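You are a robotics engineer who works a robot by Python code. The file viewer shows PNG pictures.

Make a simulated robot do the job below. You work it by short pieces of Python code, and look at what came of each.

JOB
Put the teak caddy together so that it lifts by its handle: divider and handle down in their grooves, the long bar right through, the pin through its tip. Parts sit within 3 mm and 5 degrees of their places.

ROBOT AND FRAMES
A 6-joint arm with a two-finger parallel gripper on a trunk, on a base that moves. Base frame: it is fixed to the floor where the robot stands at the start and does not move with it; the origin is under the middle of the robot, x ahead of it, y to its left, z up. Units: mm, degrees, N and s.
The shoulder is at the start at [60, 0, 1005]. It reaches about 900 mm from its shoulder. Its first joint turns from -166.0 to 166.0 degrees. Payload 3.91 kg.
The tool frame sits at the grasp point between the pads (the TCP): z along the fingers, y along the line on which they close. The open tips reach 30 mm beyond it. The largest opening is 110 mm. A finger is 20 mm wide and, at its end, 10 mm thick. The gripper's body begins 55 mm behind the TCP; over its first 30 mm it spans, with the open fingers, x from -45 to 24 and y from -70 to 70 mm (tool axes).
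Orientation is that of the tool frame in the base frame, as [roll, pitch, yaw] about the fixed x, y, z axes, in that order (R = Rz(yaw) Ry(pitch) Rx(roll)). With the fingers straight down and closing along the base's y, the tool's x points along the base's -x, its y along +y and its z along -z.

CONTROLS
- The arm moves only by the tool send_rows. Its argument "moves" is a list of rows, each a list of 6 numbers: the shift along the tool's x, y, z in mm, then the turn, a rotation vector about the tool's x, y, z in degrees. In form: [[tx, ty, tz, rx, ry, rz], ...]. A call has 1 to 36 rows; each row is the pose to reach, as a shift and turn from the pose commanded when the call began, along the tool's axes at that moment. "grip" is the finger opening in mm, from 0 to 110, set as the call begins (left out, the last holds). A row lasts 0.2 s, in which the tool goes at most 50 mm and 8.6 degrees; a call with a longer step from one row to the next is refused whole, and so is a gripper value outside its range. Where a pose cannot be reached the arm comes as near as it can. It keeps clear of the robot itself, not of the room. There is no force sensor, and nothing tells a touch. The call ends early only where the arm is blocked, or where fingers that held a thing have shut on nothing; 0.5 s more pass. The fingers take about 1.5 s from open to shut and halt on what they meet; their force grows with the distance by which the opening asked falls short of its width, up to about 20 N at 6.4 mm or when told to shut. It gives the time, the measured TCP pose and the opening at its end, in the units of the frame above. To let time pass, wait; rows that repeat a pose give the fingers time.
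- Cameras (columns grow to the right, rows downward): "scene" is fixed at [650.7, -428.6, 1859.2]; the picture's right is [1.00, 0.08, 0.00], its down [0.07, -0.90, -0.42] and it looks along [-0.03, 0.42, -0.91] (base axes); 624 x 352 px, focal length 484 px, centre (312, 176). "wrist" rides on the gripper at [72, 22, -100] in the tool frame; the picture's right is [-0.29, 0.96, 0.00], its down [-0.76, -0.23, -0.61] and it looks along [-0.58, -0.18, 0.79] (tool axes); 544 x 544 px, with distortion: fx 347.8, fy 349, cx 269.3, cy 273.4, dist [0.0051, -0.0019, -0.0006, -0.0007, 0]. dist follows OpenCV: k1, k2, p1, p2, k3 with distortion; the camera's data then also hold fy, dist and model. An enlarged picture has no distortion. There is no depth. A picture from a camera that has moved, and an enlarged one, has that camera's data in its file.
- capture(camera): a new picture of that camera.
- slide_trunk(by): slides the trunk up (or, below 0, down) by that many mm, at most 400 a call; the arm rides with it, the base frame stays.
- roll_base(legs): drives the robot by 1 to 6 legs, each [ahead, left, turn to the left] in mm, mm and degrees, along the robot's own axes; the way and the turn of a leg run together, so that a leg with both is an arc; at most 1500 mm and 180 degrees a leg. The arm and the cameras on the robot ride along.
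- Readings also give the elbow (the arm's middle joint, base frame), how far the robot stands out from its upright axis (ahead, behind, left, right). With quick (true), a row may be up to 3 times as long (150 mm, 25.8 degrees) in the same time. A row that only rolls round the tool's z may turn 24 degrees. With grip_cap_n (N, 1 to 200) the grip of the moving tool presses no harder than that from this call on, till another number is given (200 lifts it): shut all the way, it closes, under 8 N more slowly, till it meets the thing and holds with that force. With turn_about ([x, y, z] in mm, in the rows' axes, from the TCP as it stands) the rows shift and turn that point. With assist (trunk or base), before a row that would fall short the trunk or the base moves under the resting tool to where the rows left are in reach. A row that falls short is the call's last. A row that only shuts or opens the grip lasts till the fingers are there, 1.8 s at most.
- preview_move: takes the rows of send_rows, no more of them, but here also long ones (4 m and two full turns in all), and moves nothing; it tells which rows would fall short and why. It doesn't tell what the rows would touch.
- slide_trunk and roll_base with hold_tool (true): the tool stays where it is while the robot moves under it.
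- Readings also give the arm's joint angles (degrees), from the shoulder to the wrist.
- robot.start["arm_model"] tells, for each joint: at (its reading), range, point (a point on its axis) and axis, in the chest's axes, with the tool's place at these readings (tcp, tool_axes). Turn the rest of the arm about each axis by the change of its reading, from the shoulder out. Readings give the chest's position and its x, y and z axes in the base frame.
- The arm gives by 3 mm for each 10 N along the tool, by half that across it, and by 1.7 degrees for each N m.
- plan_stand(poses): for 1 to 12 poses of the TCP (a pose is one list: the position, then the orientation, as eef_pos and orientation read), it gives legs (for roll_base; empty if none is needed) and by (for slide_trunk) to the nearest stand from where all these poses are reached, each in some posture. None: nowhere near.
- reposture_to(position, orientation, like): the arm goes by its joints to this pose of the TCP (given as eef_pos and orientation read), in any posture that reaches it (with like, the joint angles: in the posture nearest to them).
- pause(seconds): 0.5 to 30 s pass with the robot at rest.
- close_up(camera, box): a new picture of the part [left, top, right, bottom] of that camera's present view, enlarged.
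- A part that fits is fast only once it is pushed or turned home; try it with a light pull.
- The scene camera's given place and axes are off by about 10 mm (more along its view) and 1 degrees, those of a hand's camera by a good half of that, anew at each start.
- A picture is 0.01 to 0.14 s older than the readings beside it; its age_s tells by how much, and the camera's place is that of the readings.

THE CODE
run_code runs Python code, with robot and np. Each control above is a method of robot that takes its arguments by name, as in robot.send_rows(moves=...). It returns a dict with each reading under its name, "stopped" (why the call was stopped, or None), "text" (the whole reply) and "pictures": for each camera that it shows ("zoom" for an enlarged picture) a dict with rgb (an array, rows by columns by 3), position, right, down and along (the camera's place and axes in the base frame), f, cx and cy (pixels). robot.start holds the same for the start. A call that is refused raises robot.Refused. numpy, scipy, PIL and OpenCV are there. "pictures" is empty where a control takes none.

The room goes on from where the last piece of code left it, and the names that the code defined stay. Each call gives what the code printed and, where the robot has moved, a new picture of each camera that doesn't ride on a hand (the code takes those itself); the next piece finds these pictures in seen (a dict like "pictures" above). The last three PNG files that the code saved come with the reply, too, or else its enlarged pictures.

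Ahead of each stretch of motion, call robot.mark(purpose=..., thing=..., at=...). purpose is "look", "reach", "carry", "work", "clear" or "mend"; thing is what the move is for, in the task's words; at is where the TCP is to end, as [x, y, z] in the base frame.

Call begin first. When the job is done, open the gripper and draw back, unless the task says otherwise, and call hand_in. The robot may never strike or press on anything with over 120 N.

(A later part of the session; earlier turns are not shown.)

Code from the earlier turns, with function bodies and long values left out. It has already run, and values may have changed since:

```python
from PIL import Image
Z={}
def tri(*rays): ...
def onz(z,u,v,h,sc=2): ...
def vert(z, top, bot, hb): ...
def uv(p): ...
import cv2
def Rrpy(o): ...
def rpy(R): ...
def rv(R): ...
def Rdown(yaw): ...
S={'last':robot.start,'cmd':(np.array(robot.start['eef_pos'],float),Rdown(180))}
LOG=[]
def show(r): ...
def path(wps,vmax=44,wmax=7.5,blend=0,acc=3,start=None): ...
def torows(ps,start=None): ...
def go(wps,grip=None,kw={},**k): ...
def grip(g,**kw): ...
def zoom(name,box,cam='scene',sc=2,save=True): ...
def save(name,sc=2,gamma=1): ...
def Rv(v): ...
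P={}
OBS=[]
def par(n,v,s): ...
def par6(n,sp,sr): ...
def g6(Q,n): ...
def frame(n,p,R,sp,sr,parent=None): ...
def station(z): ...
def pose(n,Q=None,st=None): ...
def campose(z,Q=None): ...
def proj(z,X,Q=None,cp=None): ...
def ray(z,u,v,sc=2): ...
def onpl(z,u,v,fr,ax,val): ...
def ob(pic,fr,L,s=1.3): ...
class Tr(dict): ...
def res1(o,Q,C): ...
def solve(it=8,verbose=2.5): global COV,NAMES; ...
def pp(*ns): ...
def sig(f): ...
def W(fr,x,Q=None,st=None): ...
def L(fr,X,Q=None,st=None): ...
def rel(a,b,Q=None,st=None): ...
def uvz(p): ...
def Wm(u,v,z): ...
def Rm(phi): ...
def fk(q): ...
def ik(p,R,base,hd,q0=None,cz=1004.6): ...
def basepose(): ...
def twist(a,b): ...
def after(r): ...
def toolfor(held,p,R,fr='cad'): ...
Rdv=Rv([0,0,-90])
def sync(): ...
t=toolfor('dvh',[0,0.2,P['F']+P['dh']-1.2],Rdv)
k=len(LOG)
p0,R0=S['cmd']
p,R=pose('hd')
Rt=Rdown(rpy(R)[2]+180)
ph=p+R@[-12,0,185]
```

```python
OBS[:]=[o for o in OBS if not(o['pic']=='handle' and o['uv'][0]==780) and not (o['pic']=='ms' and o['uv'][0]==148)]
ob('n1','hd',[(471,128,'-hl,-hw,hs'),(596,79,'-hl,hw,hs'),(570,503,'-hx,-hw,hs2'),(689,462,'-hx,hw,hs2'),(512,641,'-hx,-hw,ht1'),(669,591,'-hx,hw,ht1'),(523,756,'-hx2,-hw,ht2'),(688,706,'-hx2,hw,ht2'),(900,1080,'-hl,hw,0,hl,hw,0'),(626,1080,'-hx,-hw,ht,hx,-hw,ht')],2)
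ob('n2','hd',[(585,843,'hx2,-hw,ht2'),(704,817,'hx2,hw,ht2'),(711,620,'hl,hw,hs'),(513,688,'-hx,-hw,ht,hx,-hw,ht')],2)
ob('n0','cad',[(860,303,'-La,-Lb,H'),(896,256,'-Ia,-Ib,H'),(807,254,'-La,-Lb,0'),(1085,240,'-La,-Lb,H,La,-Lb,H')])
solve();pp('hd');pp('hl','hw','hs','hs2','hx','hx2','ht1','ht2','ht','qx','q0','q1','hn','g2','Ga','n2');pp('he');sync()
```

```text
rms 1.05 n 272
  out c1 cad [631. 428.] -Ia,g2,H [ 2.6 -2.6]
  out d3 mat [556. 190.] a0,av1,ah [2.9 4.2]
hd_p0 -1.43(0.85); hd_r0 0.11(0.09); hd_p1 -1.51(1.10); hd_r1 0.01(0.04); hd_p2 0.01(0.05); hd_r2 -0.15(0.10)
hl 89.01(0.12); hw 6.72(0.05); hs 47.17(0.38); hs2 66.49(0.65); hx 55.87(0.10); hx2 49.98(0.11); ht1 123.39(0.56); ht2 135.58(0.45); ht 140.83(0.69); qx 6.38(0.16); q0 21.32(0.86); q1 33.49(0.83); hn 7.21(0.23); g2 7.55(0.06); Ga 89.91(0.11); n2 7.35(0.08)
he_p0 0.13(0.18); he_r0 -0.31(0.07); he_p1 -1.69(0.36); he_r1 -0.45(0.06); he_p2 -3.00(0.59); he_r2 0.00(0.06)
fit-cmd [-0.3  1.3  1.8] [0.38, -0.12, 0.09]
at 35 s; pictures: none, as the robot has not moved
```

```python
p,R=pose('hd');Rt=Rdown(rpy(R)[2]+180);pg=p+R@[-12,0,137]
r=go([(pg,Rt)],vmax=22,acc=2)
r=grip(0)
zoom('o1',[130,0,330,200],cam='wrist',save=False)
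assert 10<r['opening']<16
frame('hdh',[-12,0,137],np.diag([-1,1,-1.]),[3,0.8,2],[0.3,1.5,0.2],'tool')
Rhd=Rv([0,0,180])
t=toolfor('hdh',[0,0,P['H']+9],Rhd)
robot.mark(purpose='carry',thing='handle',at=toolfor('hdh',[0,0,P['F']],Rhd)[0].round(1).tolist())
Uw=pose('mat')[1][:,0];Vw=pose('mat')[1][:,1]
wp=[(pg+[0,0,40],Rt),(pg+[0,0,80]+22*Uw,Rt),(t[0]+[0,0,14],t[1]),t]
print(robot.preview_move(moves=torows(path(wp,blend=0.7)))['text'])
r=go(wp,blend=0.7)
zoom('p0',[0,0,544,544],cam='wrist');save('p0',gamma=0.7);zoom('p1',[130,0,330,200],cam='wrist');save('p1',gamma=0.7);zoom('ps',[410,140,600,247]);
```

```text
{'stopped': None, 'clock': 36.0, 'eef_pos': [900.7, -184.6, 967.8], 'orientation': [179.9, 0.1, 130.5], 'opening': 45.5, 'joint angles': [-9.8, 62.0, 0.0, 27.6, 0.1, 90.3, -79.8], 'robot x, y, heading': [1354.4, 358.9, -139.2], 'chest position': [1353.7, 353.2, 1004.5]}
5 rows; meas-cmd [ 0.5 -0.4 -0.7] [-0.01, -0.14, -0.3]
{'stopped': None, 'clock': 36.9, 'eef_pos': [901.2, -184.8, 967.6], 'orientation': [-179.8, -0.4, 130.5], 'opening': 13.5, 'joint angles': [-10.0, 61.8, 0.0, 28.1, -0.3, 89.9, -79.6], 'robot x, y, heading': [1354.4, 358.9, -139.2], 'chest position': [1353.7, 353.2, 1004.5]}
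every row is in reach
{'stopped': None, 'clock': 41.0, 'eef_pos': [1017.4, 5.4, 1029.6], 'orientation': [180.0, 0.1, 40.8], 'opening': 13.5, 'joint angles': [-5.8, 21.8, 0.0, 83.6, 0.0, 74.5, 5.9], 'robot x, y, heading': [1354.4, 358.9, -139.2], 'chest position': [1354.1, 353.8, 1004.5]}
18 rows; meas-cmd [ 1.3 -0.6 -2.9] [-0.07, 0.08, -0.1]
at 41 s; pictures: scene, p0.png, p1.png, ps.png
```

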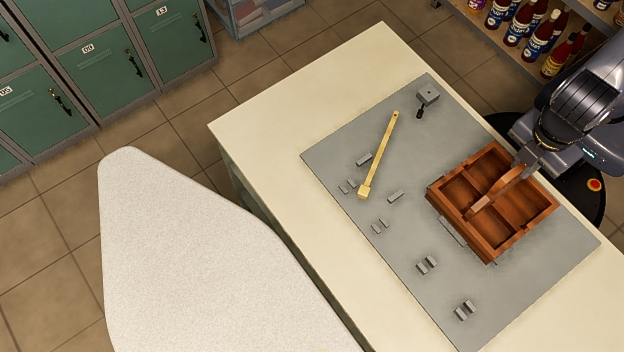

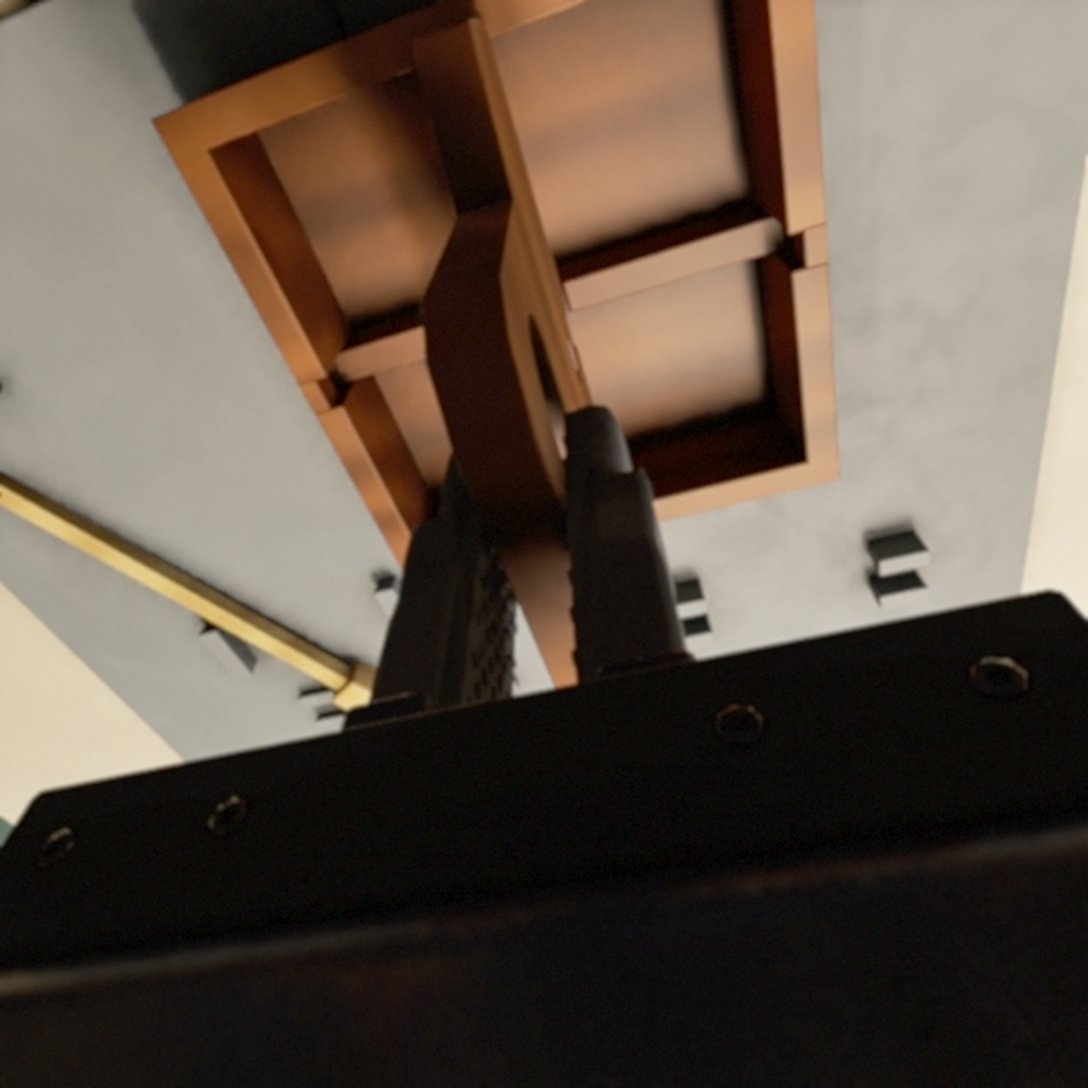

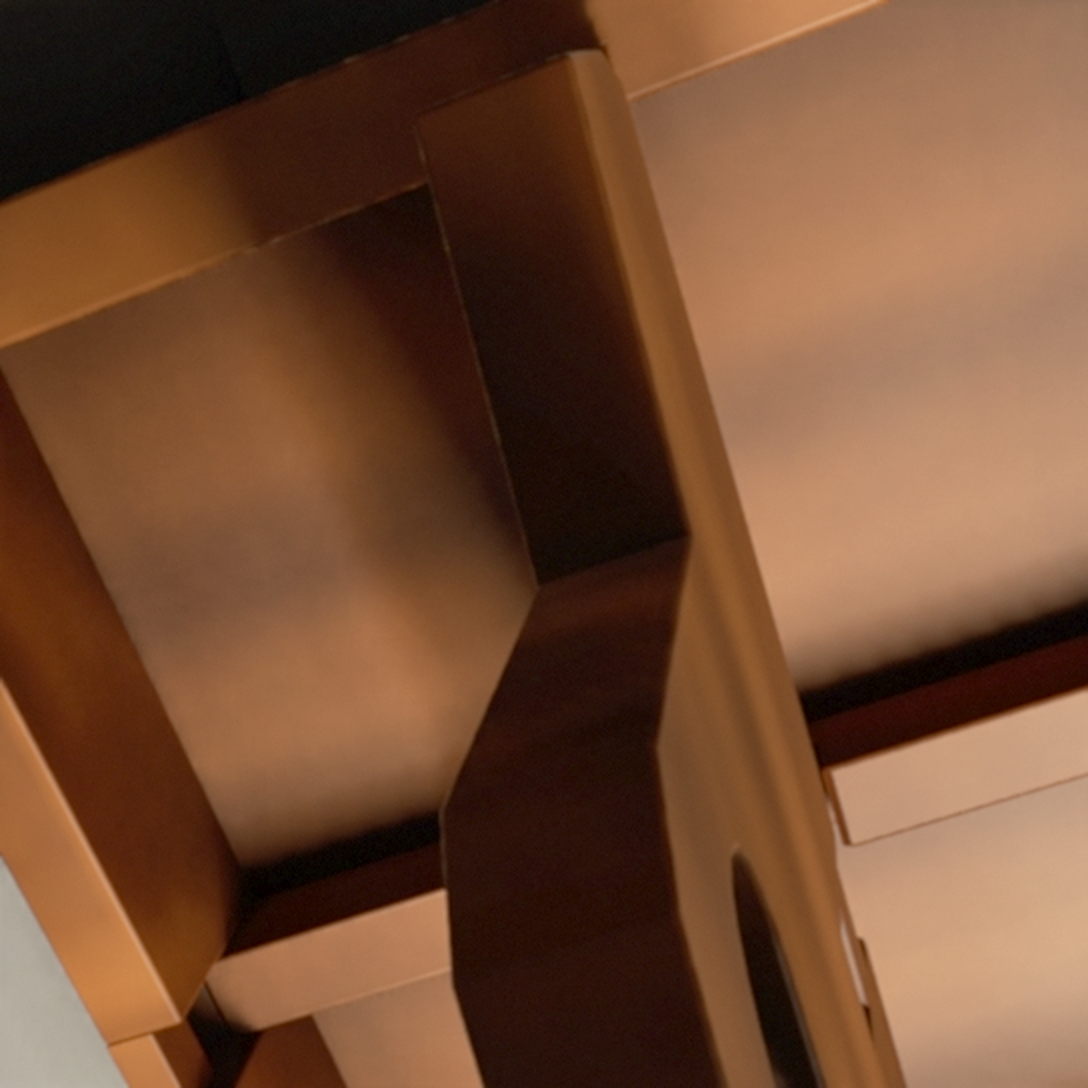

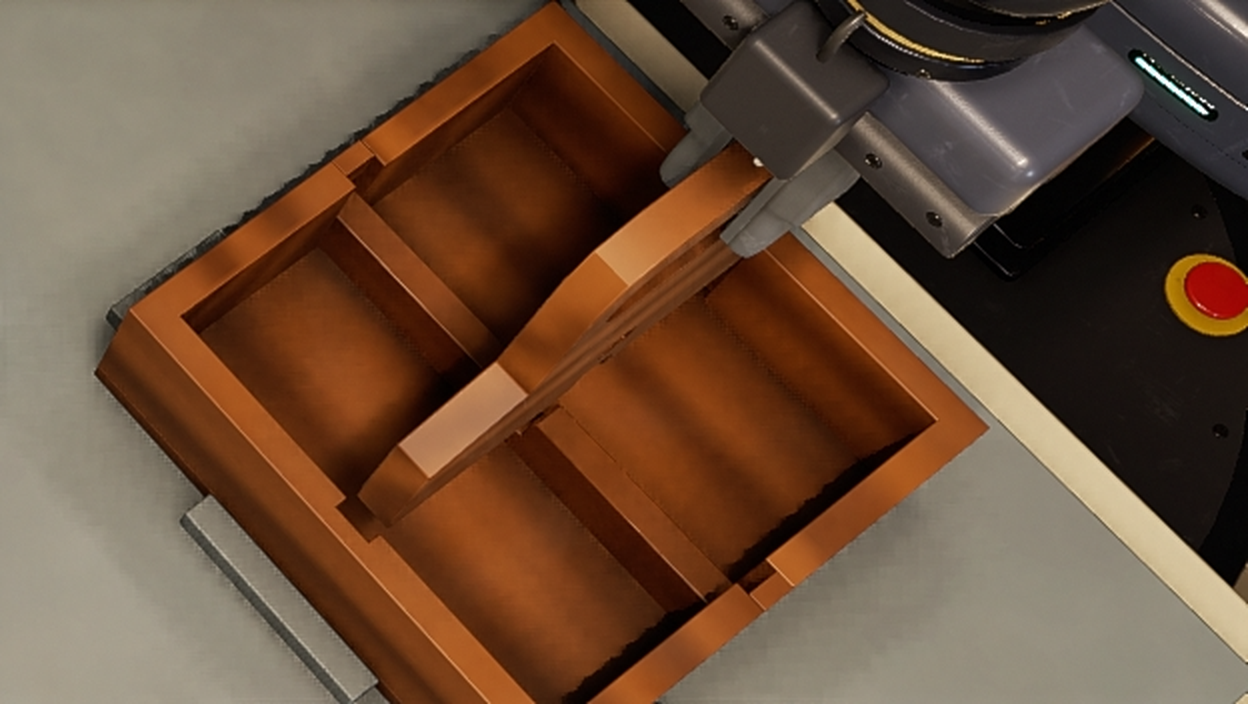

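```python
ob('p1','hdh',[(414,118,'-hl,-hw,hs'),(568,53,'-hl,hw,hs'),(538,587,'-hx,-hw,hs2'),(690,535,'-hx,hw,hs2'),(440,815,'-hx,-hw,ht1'),(658,748,'-hx,hw,ht1'),(452,982,'-hx2,-hw,ht2'),(903,1080,'-hl,hw,0,hl,hw,0'),(660,215,'-hl,hw,0,hl,hw,0')],2)
ob('p1','cad',[(180,1023,'g1,Ib,H'),(108,1044,'g1,Lb,H'),(4,348,'Ia,Ib,H,Ia,0,H'),(880,3,'Ia,Ib,H,Ia,0,H')],2)
ob('p0','cad',[(152,119,'La,Lb,H'),(208,150,'Ia,Ib,H'),(839,477,'-La,-Lb,H'),(807,461,'-Ia,-Ib,H'),(826,224,'g1,-Lb,H'),(828,264,'-g1,-Lb,H'),(300,384,'g1,Lb,H'),(317,414,'-g1,Lb,H')])
ob('ps','hdh',[(397,445,'hl,-hw,hs'),(429,477,'hl,hw,hs'),(497,362,'hx,-hw,hs2'),(528,396,'hx,hw,hs2'),(595,251,'hx2,-hw,ht2'),(629,285,'hx2,hw,ht2')])
ob('ps','cad',[(130,309,'-La,Lb,H'),(989,427,'La,-Lb,H'),(937,420,'Ia,-Ib,H'),(180,316,'-Ia,Ib,H'),(335,506,'-Ga,g2,H'),(553,43,'Ia,Ib,H')])
solve();k=len(LOG);pp('hdh');print(sig(lambda Q:rel('cad','hdh',Q,k)))
for s_ in(-1,1):print(sig(lambda Q:L('cad',W('hdh',[s_*Q['hl'],0,0],Q,k),Q)))
print('notch edge',onpl('p1',829,768,'cad',2,31.2),onpl('p1',848,845,'cad',2,31.2),P['n1'],P['n2'])
zoom('p2',[350,70,450,170],cam='wrist');save('p2',gamma=0.55);zoom('p3',[115,140,215,240],cam='wrist');save('p3',gamma=0.55);zoom('p4',[0,190,200,390],cam='wrist');
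```

```text
rms 1.07 n 305
  out c1 cad [631. 428.] -Ia,g2,H [ 2.7 -2.7]
  out d3 mat [556. 190.] a0,av1,ah [2.9 4.3]
hdh_p0 -0.13(0.28); hdh_r0 0.09(0.09); hdh_p1 0.23(0.18); hdh_r1 -0.28(0.11); hdh_p2 0.82(0.73); hdh_r2 0.08(0.09)
([0.79, -1.61, 62.93, 0.07, -0.41, 179.96], [0.21, 0.16, 0.52, 0.1, 0.11, 0.1])
([89.8, -1.68, 62.3], [0.19, 0.22, 0.55])
([-88.22, -1.55, 63.56], [0.27, 0.22, 0.54])
notch edge [ 6.  -8.1 31.2] [-5.2 -7.7 31.2] 8.765895159790078 7.348588462959463
at 41 s; pictures: p2.png, p3.png, p4.png
```

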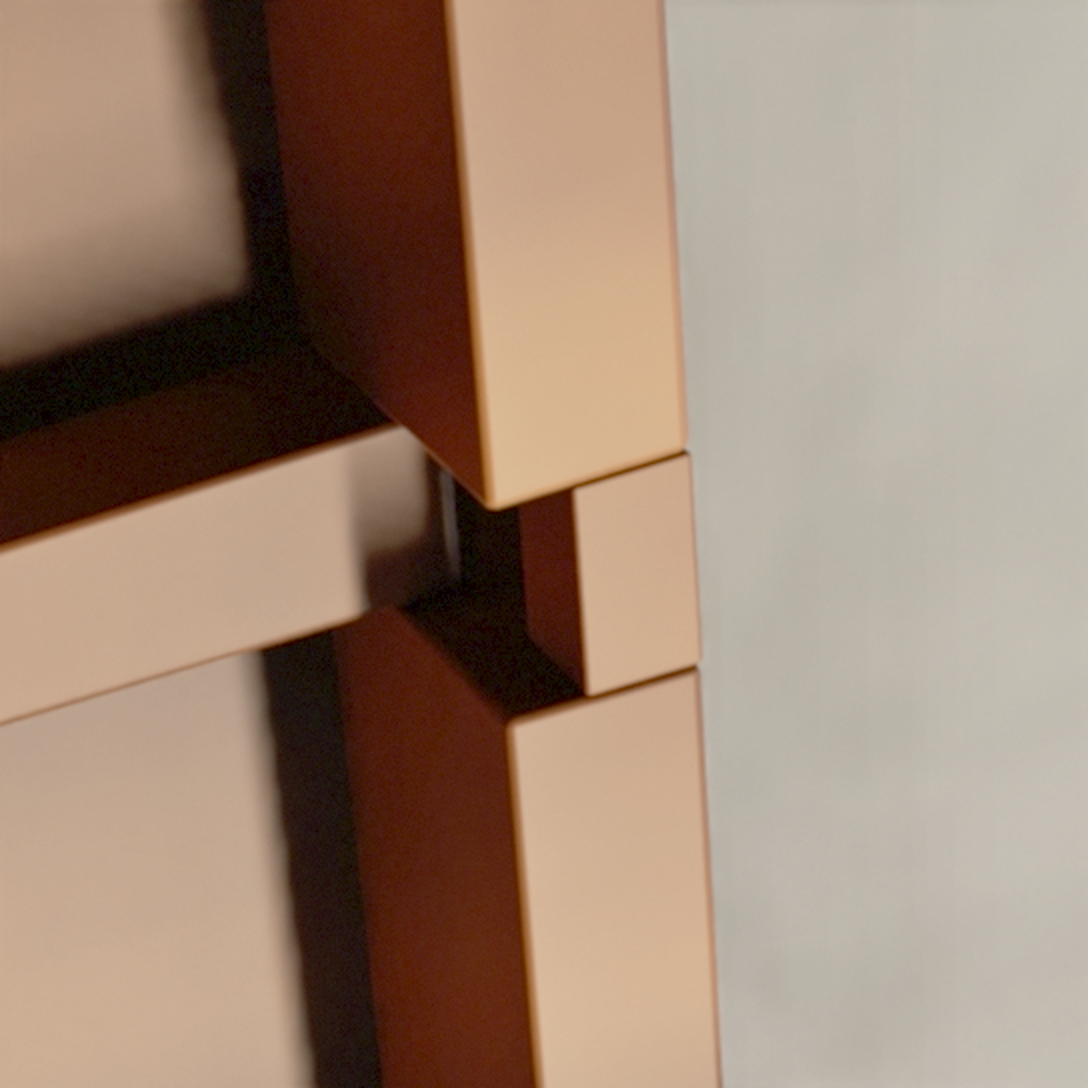

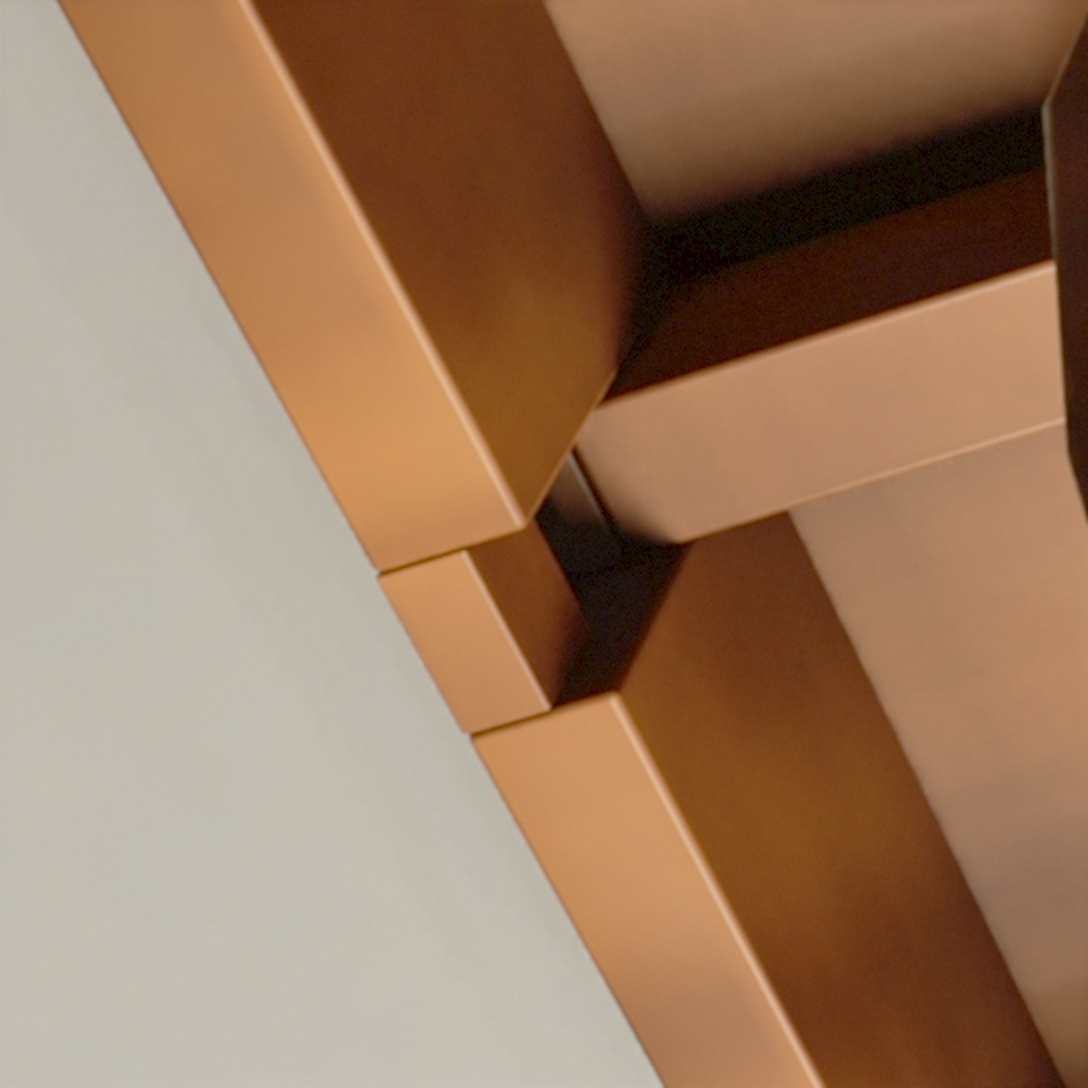

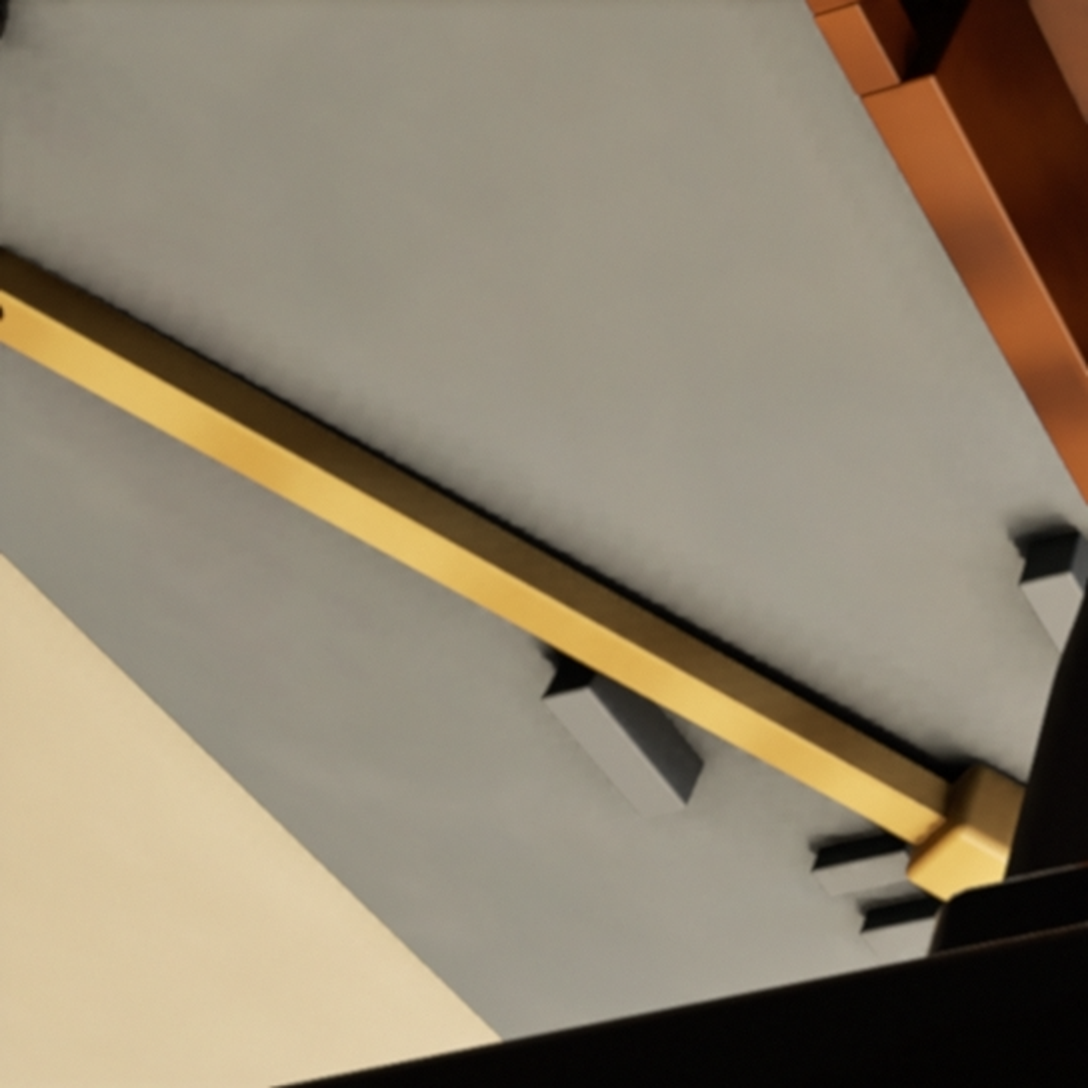

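```python
ob('p2','cad',[(487,513,'g1,-Ib,H'),(689,450,'g1,-Lb,H'),(701,665,'-g1,-Lb,H'),(585,697,'-g1,-Gb,H'),(507,722,'-g1,-Ib,H'),(572,486,'g1,-Gb,H'),(524,580,'g1,-Gb,h1,-g1,-Gb,h1'),(449,510,'g1,-Gb,h0,-g1,-Gb,h0'),(380,1050,'Ia,-Ib,F,-Ia,-Ib,F')],2.5)
ob('p3','cad',[(527,528,'g1,Ib,H'),(376,573,'g1,Lb,H'),(469,735,'-g1,Lb,H'),(553,711,'-g1,Gb,H'),(617,693,'-g1,Ib,H'),(466,548,'g1,Gb,H'),(560,563,'g1,Gb,h1,-g1,Gb,h1'),(588,490,'g1,Gb,h0,-g1,Gb,h0'),(1060,1075,'Ia,Ib,F,-Ia,Ib,F'),(792,514,'Ia,Ib,F,-Ia,Ib,F')],2.5)
ob('p4','mat',[(542,699,'r1,rv1,rh'),(588,685,'r1,rv0,rh'),(685,806,'r0,rv0,rh'),(1019,585,'r1,qv1,rh'),(1071,570,'r1,qv0,rh')],2)
solve();pp('h0','h1','F','H','g1','M');print(sig(lambda Q:rel('cad','hdh',Q,k)));sync()
r=go([toolfor('hdh',[0,0.2,P['H']+4],Rhd),toolfor('hdh',[0,0.2,P['H']-12],Rhd)],vmax=5,acc=2)
zoom('q0',[0,0,544,544],cam='wrist');save('q0',gamma=0.7);zoom('q1',[130,0,330,200],cam='wrist');save('q1',gamma=0.7);zoom('qs',[425,175,529,234]);
```

```text
rms 1.17 n 329
  out c1 cad [631. 428.] -Ia,g2,H [ 2.6 -2.7]
  out d3 mat [556. 190.] a0,av1,ah [3.  4.2]
  out p2 cad [449. 510.] g1,-Gb,h0,-g1,-Gb,h0 [24.  0.]
h0 31.09(0.41); h1 42.40(0.39); F 8.06(0.34); H 55.00(0.29); g1 6.52(0.03); M 831.36(0.62)
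([0.82, -1.74, 62.94, 0.08, -0.38, 179.89], [0.19, 0.13, 0.48, 0.09, 0.1, 0.08])
fit-cmd [ 1.6 -0.5 -2. ] [-0.07, 0.1, -0.15]
{'stopped': None, 'clock': 42.5, 'eef_pos': [1015.1, 4.1, 1011.0], 'orientation': [180.0, 0.1, 40.8], 'opening': 13.5, 'joint angles': [-5.5, 23.2, 0.0, 85.2, 0.0, 71.4, 5.6], 'robot x, y, heading': [1354.4, 358.9, -139.2], 'chest position': [1354.0, 353.8, 1004.5]}
7 rows; meas-cmd [-0.1 -1.5  0.4] [-0.31, 0.21, -0.05]
at 43 s; pictures: scene, q0.png, q1.png, qs.png
```

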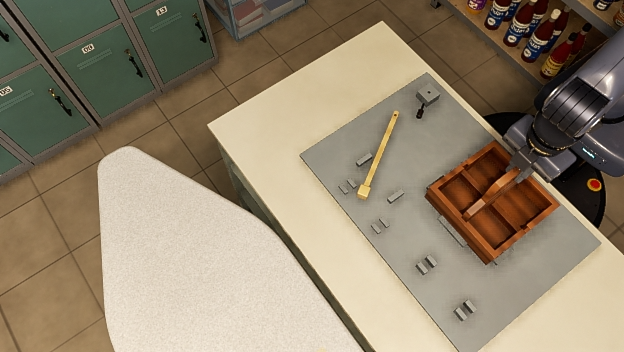

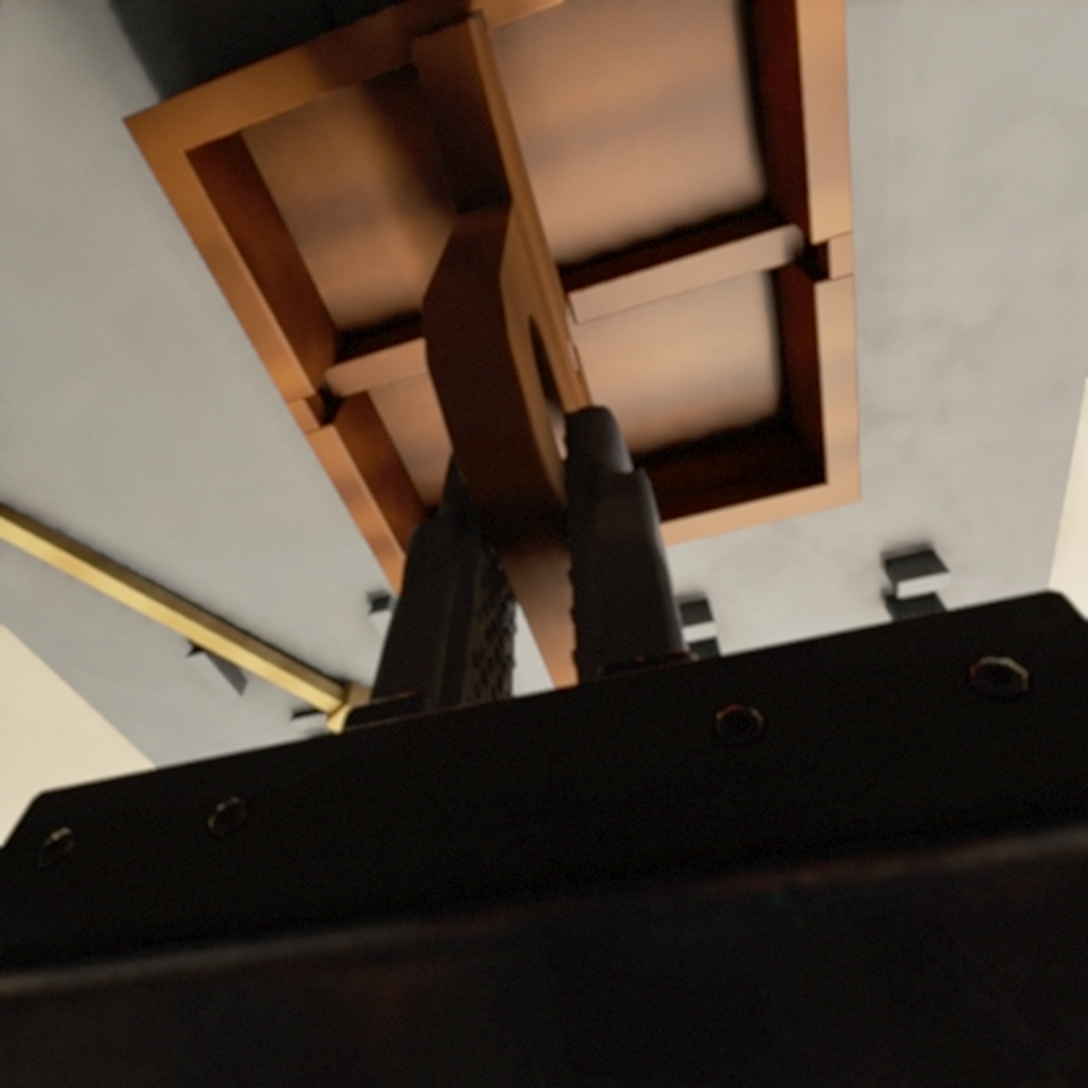

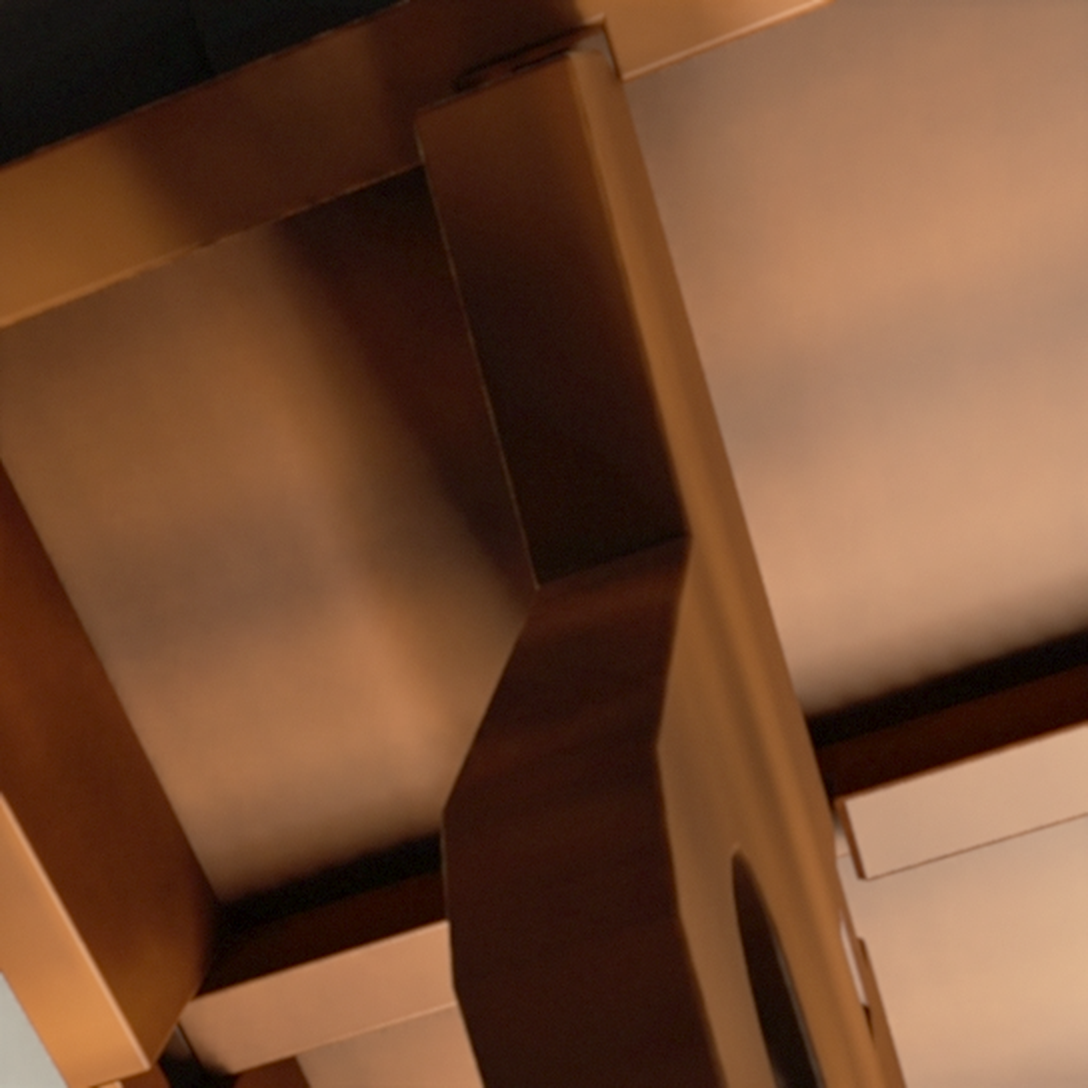

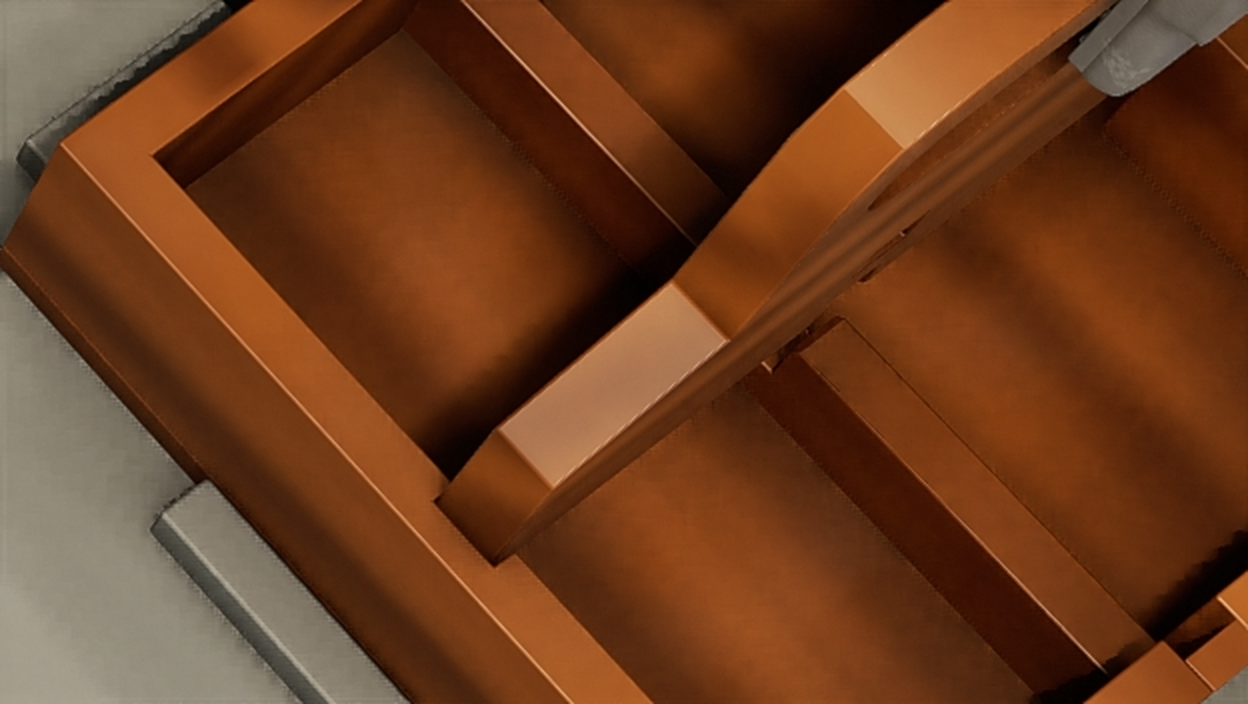

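```python
OBS[:]=[o for o in OBS if not(o['pic']=='p2' and o['uv'][0]==449)]
ob('q0','cad',[(122,119,'La,Lb,H'),(184,152,'Ia,Ib,H'),(861,499,'-La,-Lb,H'),(826,483,'-Ia,-Ib,H'),(852,231,'g1,-Lb,H'),(853,274,'-g1,-Lb,H'),(286,403,'g1,Lb,H'),(304,434,'-g1,Lb,H')])
ob('q1','cad',[(603,16,'Ga,-g2,H'),(147,1072,'g1,Ib,H'),(4,329,'Ia,Ib,H,Ia,0,H'),(825,3,'Ia,Ib,H,Ia,0,H')],2)
ob('qs','hdh',[(496,430,'hl,-hw,hs'),(552,488,'hl,hw,hs'),(673,280,'hx,-hw,hs2'),(729,340,'hx,hw,hs2'),(844,89,'hx2,-hw,ht2'),(905,149,'hx2,hw,ht2')])
solve();k=len(LOG);e=rel('cad','hdh',None,k);print(sig(lambda Q:rel('cad','hdh',Q,k)));assert abs(e[:2]).max()<1.2;sync()
t=toolfor('hdh',[0,0.2,P['F']-1.5],Rhd)
robot.mark(purpose='work',thing='handle',at=t[0].round(1).tolist())
r=go([toolfor('hdh',[0,0.2,32],Rhd),t],vmax=8,acc=2)
zoom('r0',[0,0,544,544],cam='wrist');save('r0',gamma=0.7);zoom('r1',[170,0,400,230],cam='wrist');save('r1',gamma=0.7);zoom('rs',[425,175,529,234]);
```

```text
rms 1.08 n 346
  out c1 cad [631. 428.] -Ia,g2,H [ 2.7 -2.9]
  out d3 mat [556. 190.] a0,av1,ah [3.  4.2]
  out q1 cad [603.  16.] Ga,-g2,H [-1.   5.9]
  out q1 cad [ 147. 1072.] g1,Ib,H [ 4.7 -4.1]
([-1.18, 0.11, 43.63, 0.05, -0.37, 179.88], [0.17, 0.13, 0.45, 0.08, 0.1, 0.07])
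fit-cmd [-0.2 -0.5  0.5] [-0.25, 0.2, -0.11]
{'stopped': None, 'clock': 44.2, 'eef_pos': [1014.0, 5.9, 974.7], 'orientation': [-179.8, -0.3, 40.8], 'opening': 13.5, 'joint angles': [-5.7, 25.9, 0.0, 88.1, -0.2, 66.2, 5.8], 'robot x, y, heading': [1354.4, 358.9, -139.2], 'chest position': [1354.1, 353.1, 1004.1]}
7 rows; meas-cmd [-1.3  0.5  0.6] [0.07, 0.08, -0.07]
at 44 s; pictures: scene, r0.png, r1.png, rs.png
```

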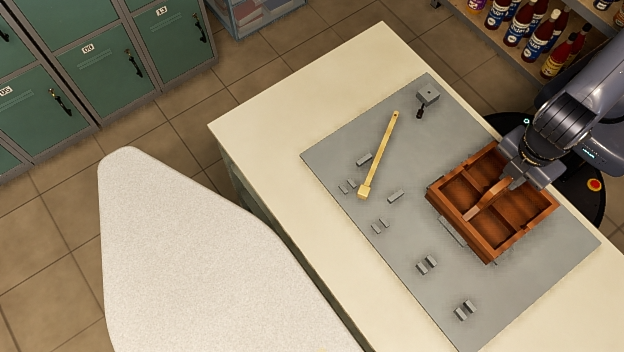

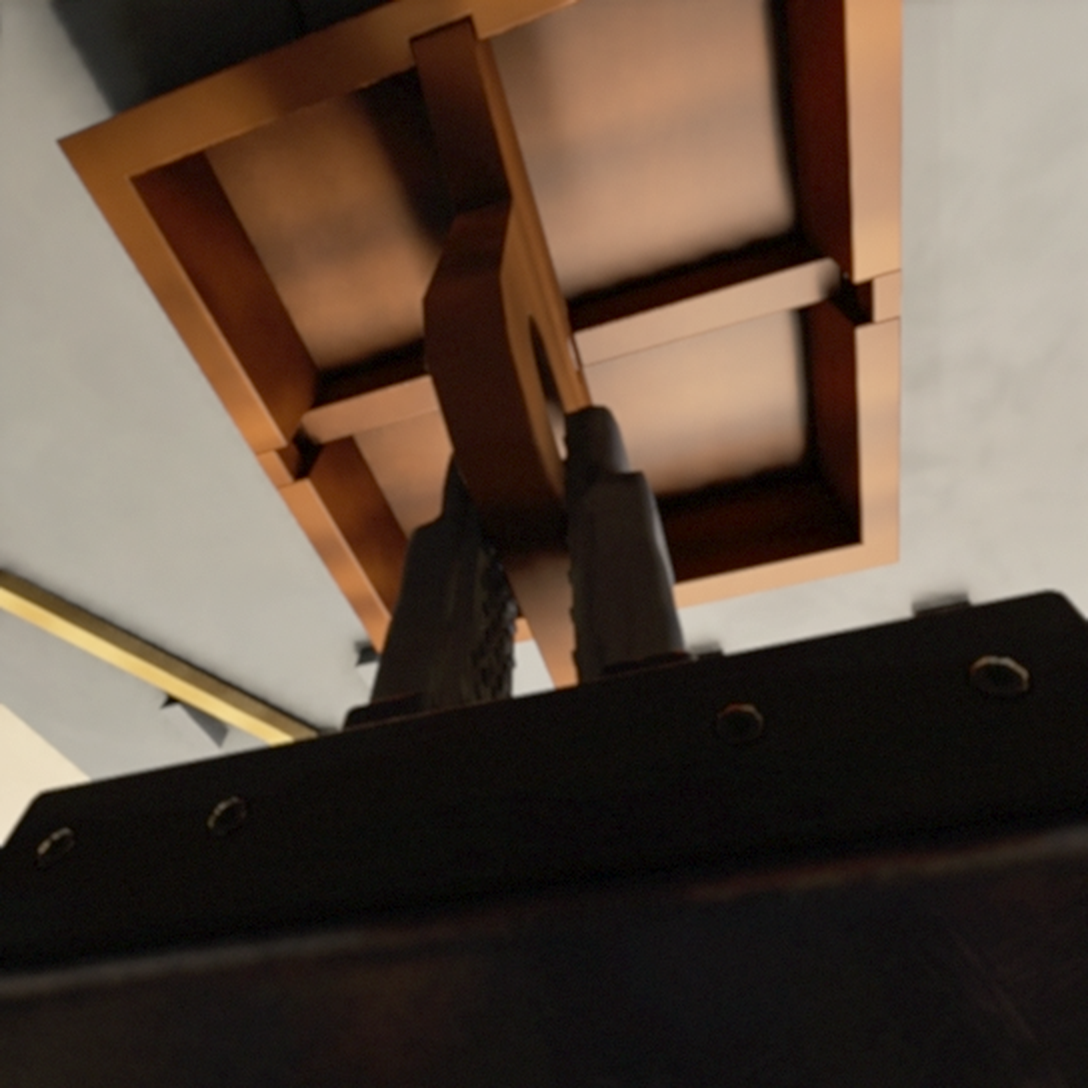

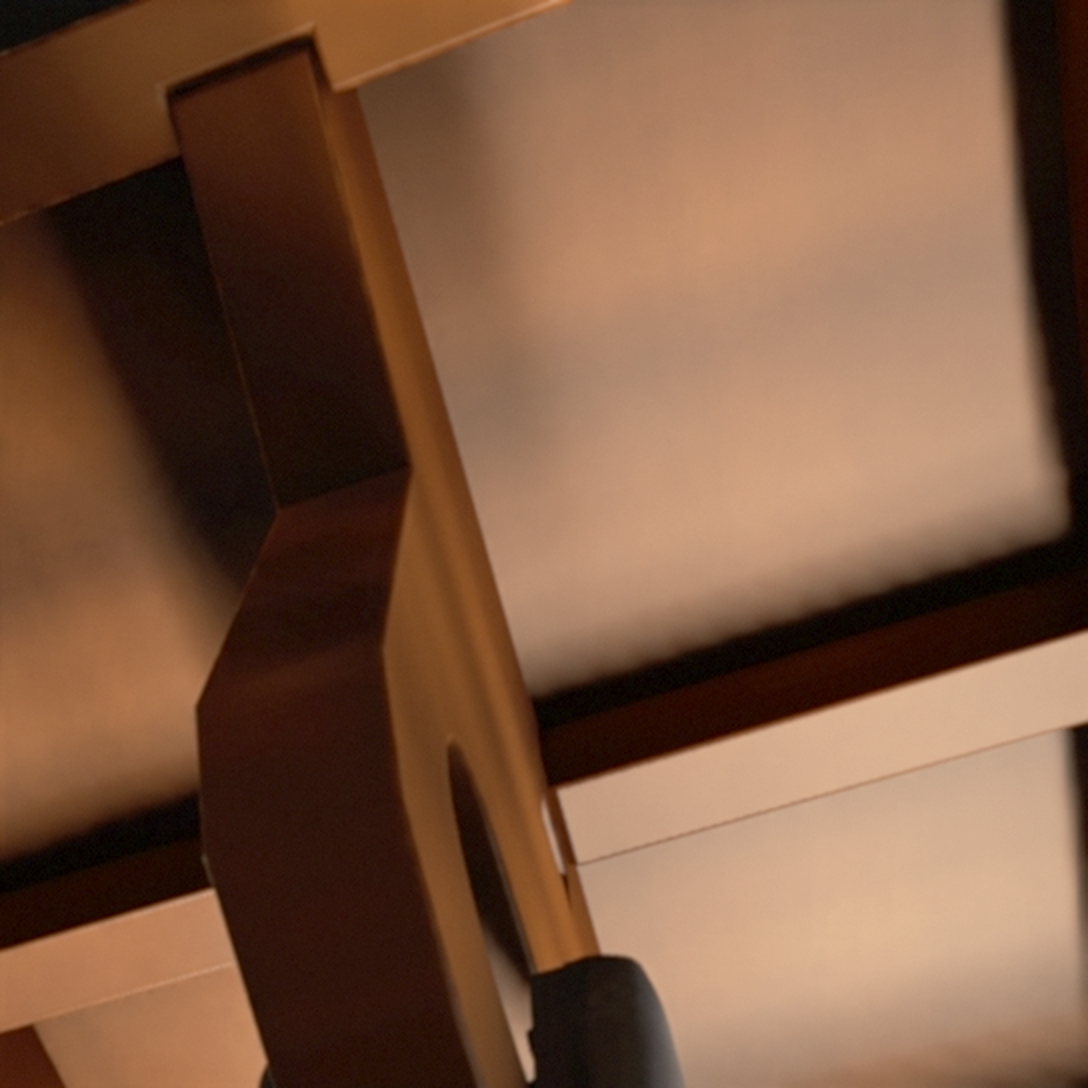

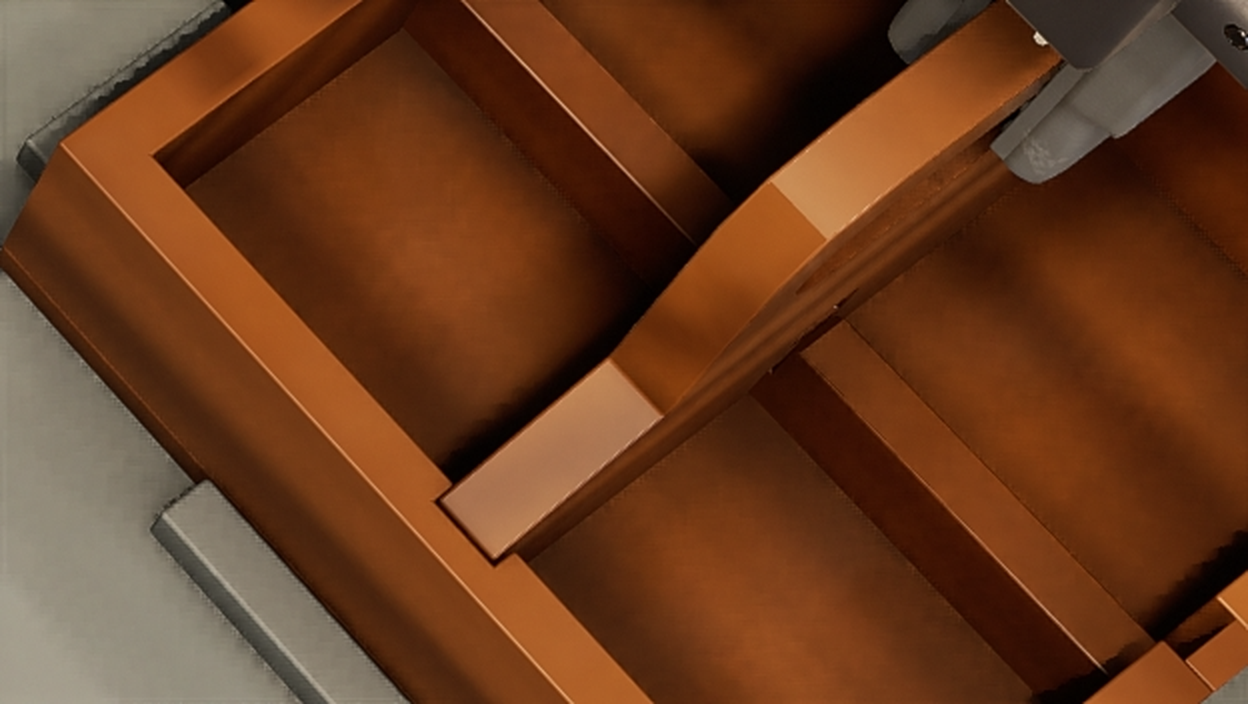

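```python
ob('r0','cad',[(57,141,'La,Lb,H'),(129,178,'Ia,Ib,H'),(899,561,'-La,-Lb,H'),(862,543,'-Ia,-Ib,H'),(902,269,'g1,-Lb,H'),(901,316,'-g1,-Lb,H'),(254,455,'g1,Lb,H'),(275,488,'-g1,Lb,H')])
ob('rs','hdh',[(441,501,'hl,-hw,hs'),(495,559,'hl,hw,hs'),(610,359,'hx,-hw,hs2'),(664,416,'hx,hw,hs2'),(770,180,'hx2,-hw,ht2'),(829,239,'hx2,hw,ht2')])
solve();k=len(LOG);print(sig(lambda Q:rel('cad','hdh',Q,k)));pp('F','hs','H')
def crop(name,box,out,sc=4,gamma=1,marks=()):
    a=Z[name]['rgb'];a=(255*(a/255.)**gamma).astype(np.uint8)
    im=Image.fromarray(a).resize((int((box[2]-box[0])*sc),int((box[3]-box[1])*sc)),Image.BICUBIC,box=[b/2 for b in box]);a=np.array(im)
    for m in marks:
        m=np.atleast_2d(m);q=((m-box[:2])*sc*16-8).astype(np.int32)
        if len(q)==1:cv2.circle(a,tuple(int(x) for x in q[0]),40,(0,255,255),1,cv2.LINE_AA,4)
        else:cv2.polylines(a,[q],False,(0,255,255),1,cv2.LINE_AA,4)
    Image.fromarray(a).save(out+'.png')
zoom('bt',[350,90,454,149]);crop('bt',[440,200,640,400],'x1',5);save('i3',gamma=0.8)
```

```text
rms 1.08 n 360
  out c1 cad [631. 428.] -Ia,g2,H [ 2.7 -3. ]
  out d3 mat [556. 190.] a0,av1,ah [3.  4.2]
  out q1 cad [603.  16.] Ga,-g2,H [-0.8  5.7]
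  out q1 cad [ 147. 1072.] g1,Ib,H [ 5.3 -4.2]
([-0.04, 0.46, 7.88, -0.11, 0.01, -179.91], [0.2, 0.14, 0.43, 0.08, 0.1, 0.08])
F 8.10(0.34); hs 47.28(0.35); H 54.99(0.29)
at 44 s; pictures: bt.png, x1.png, i3.png
```

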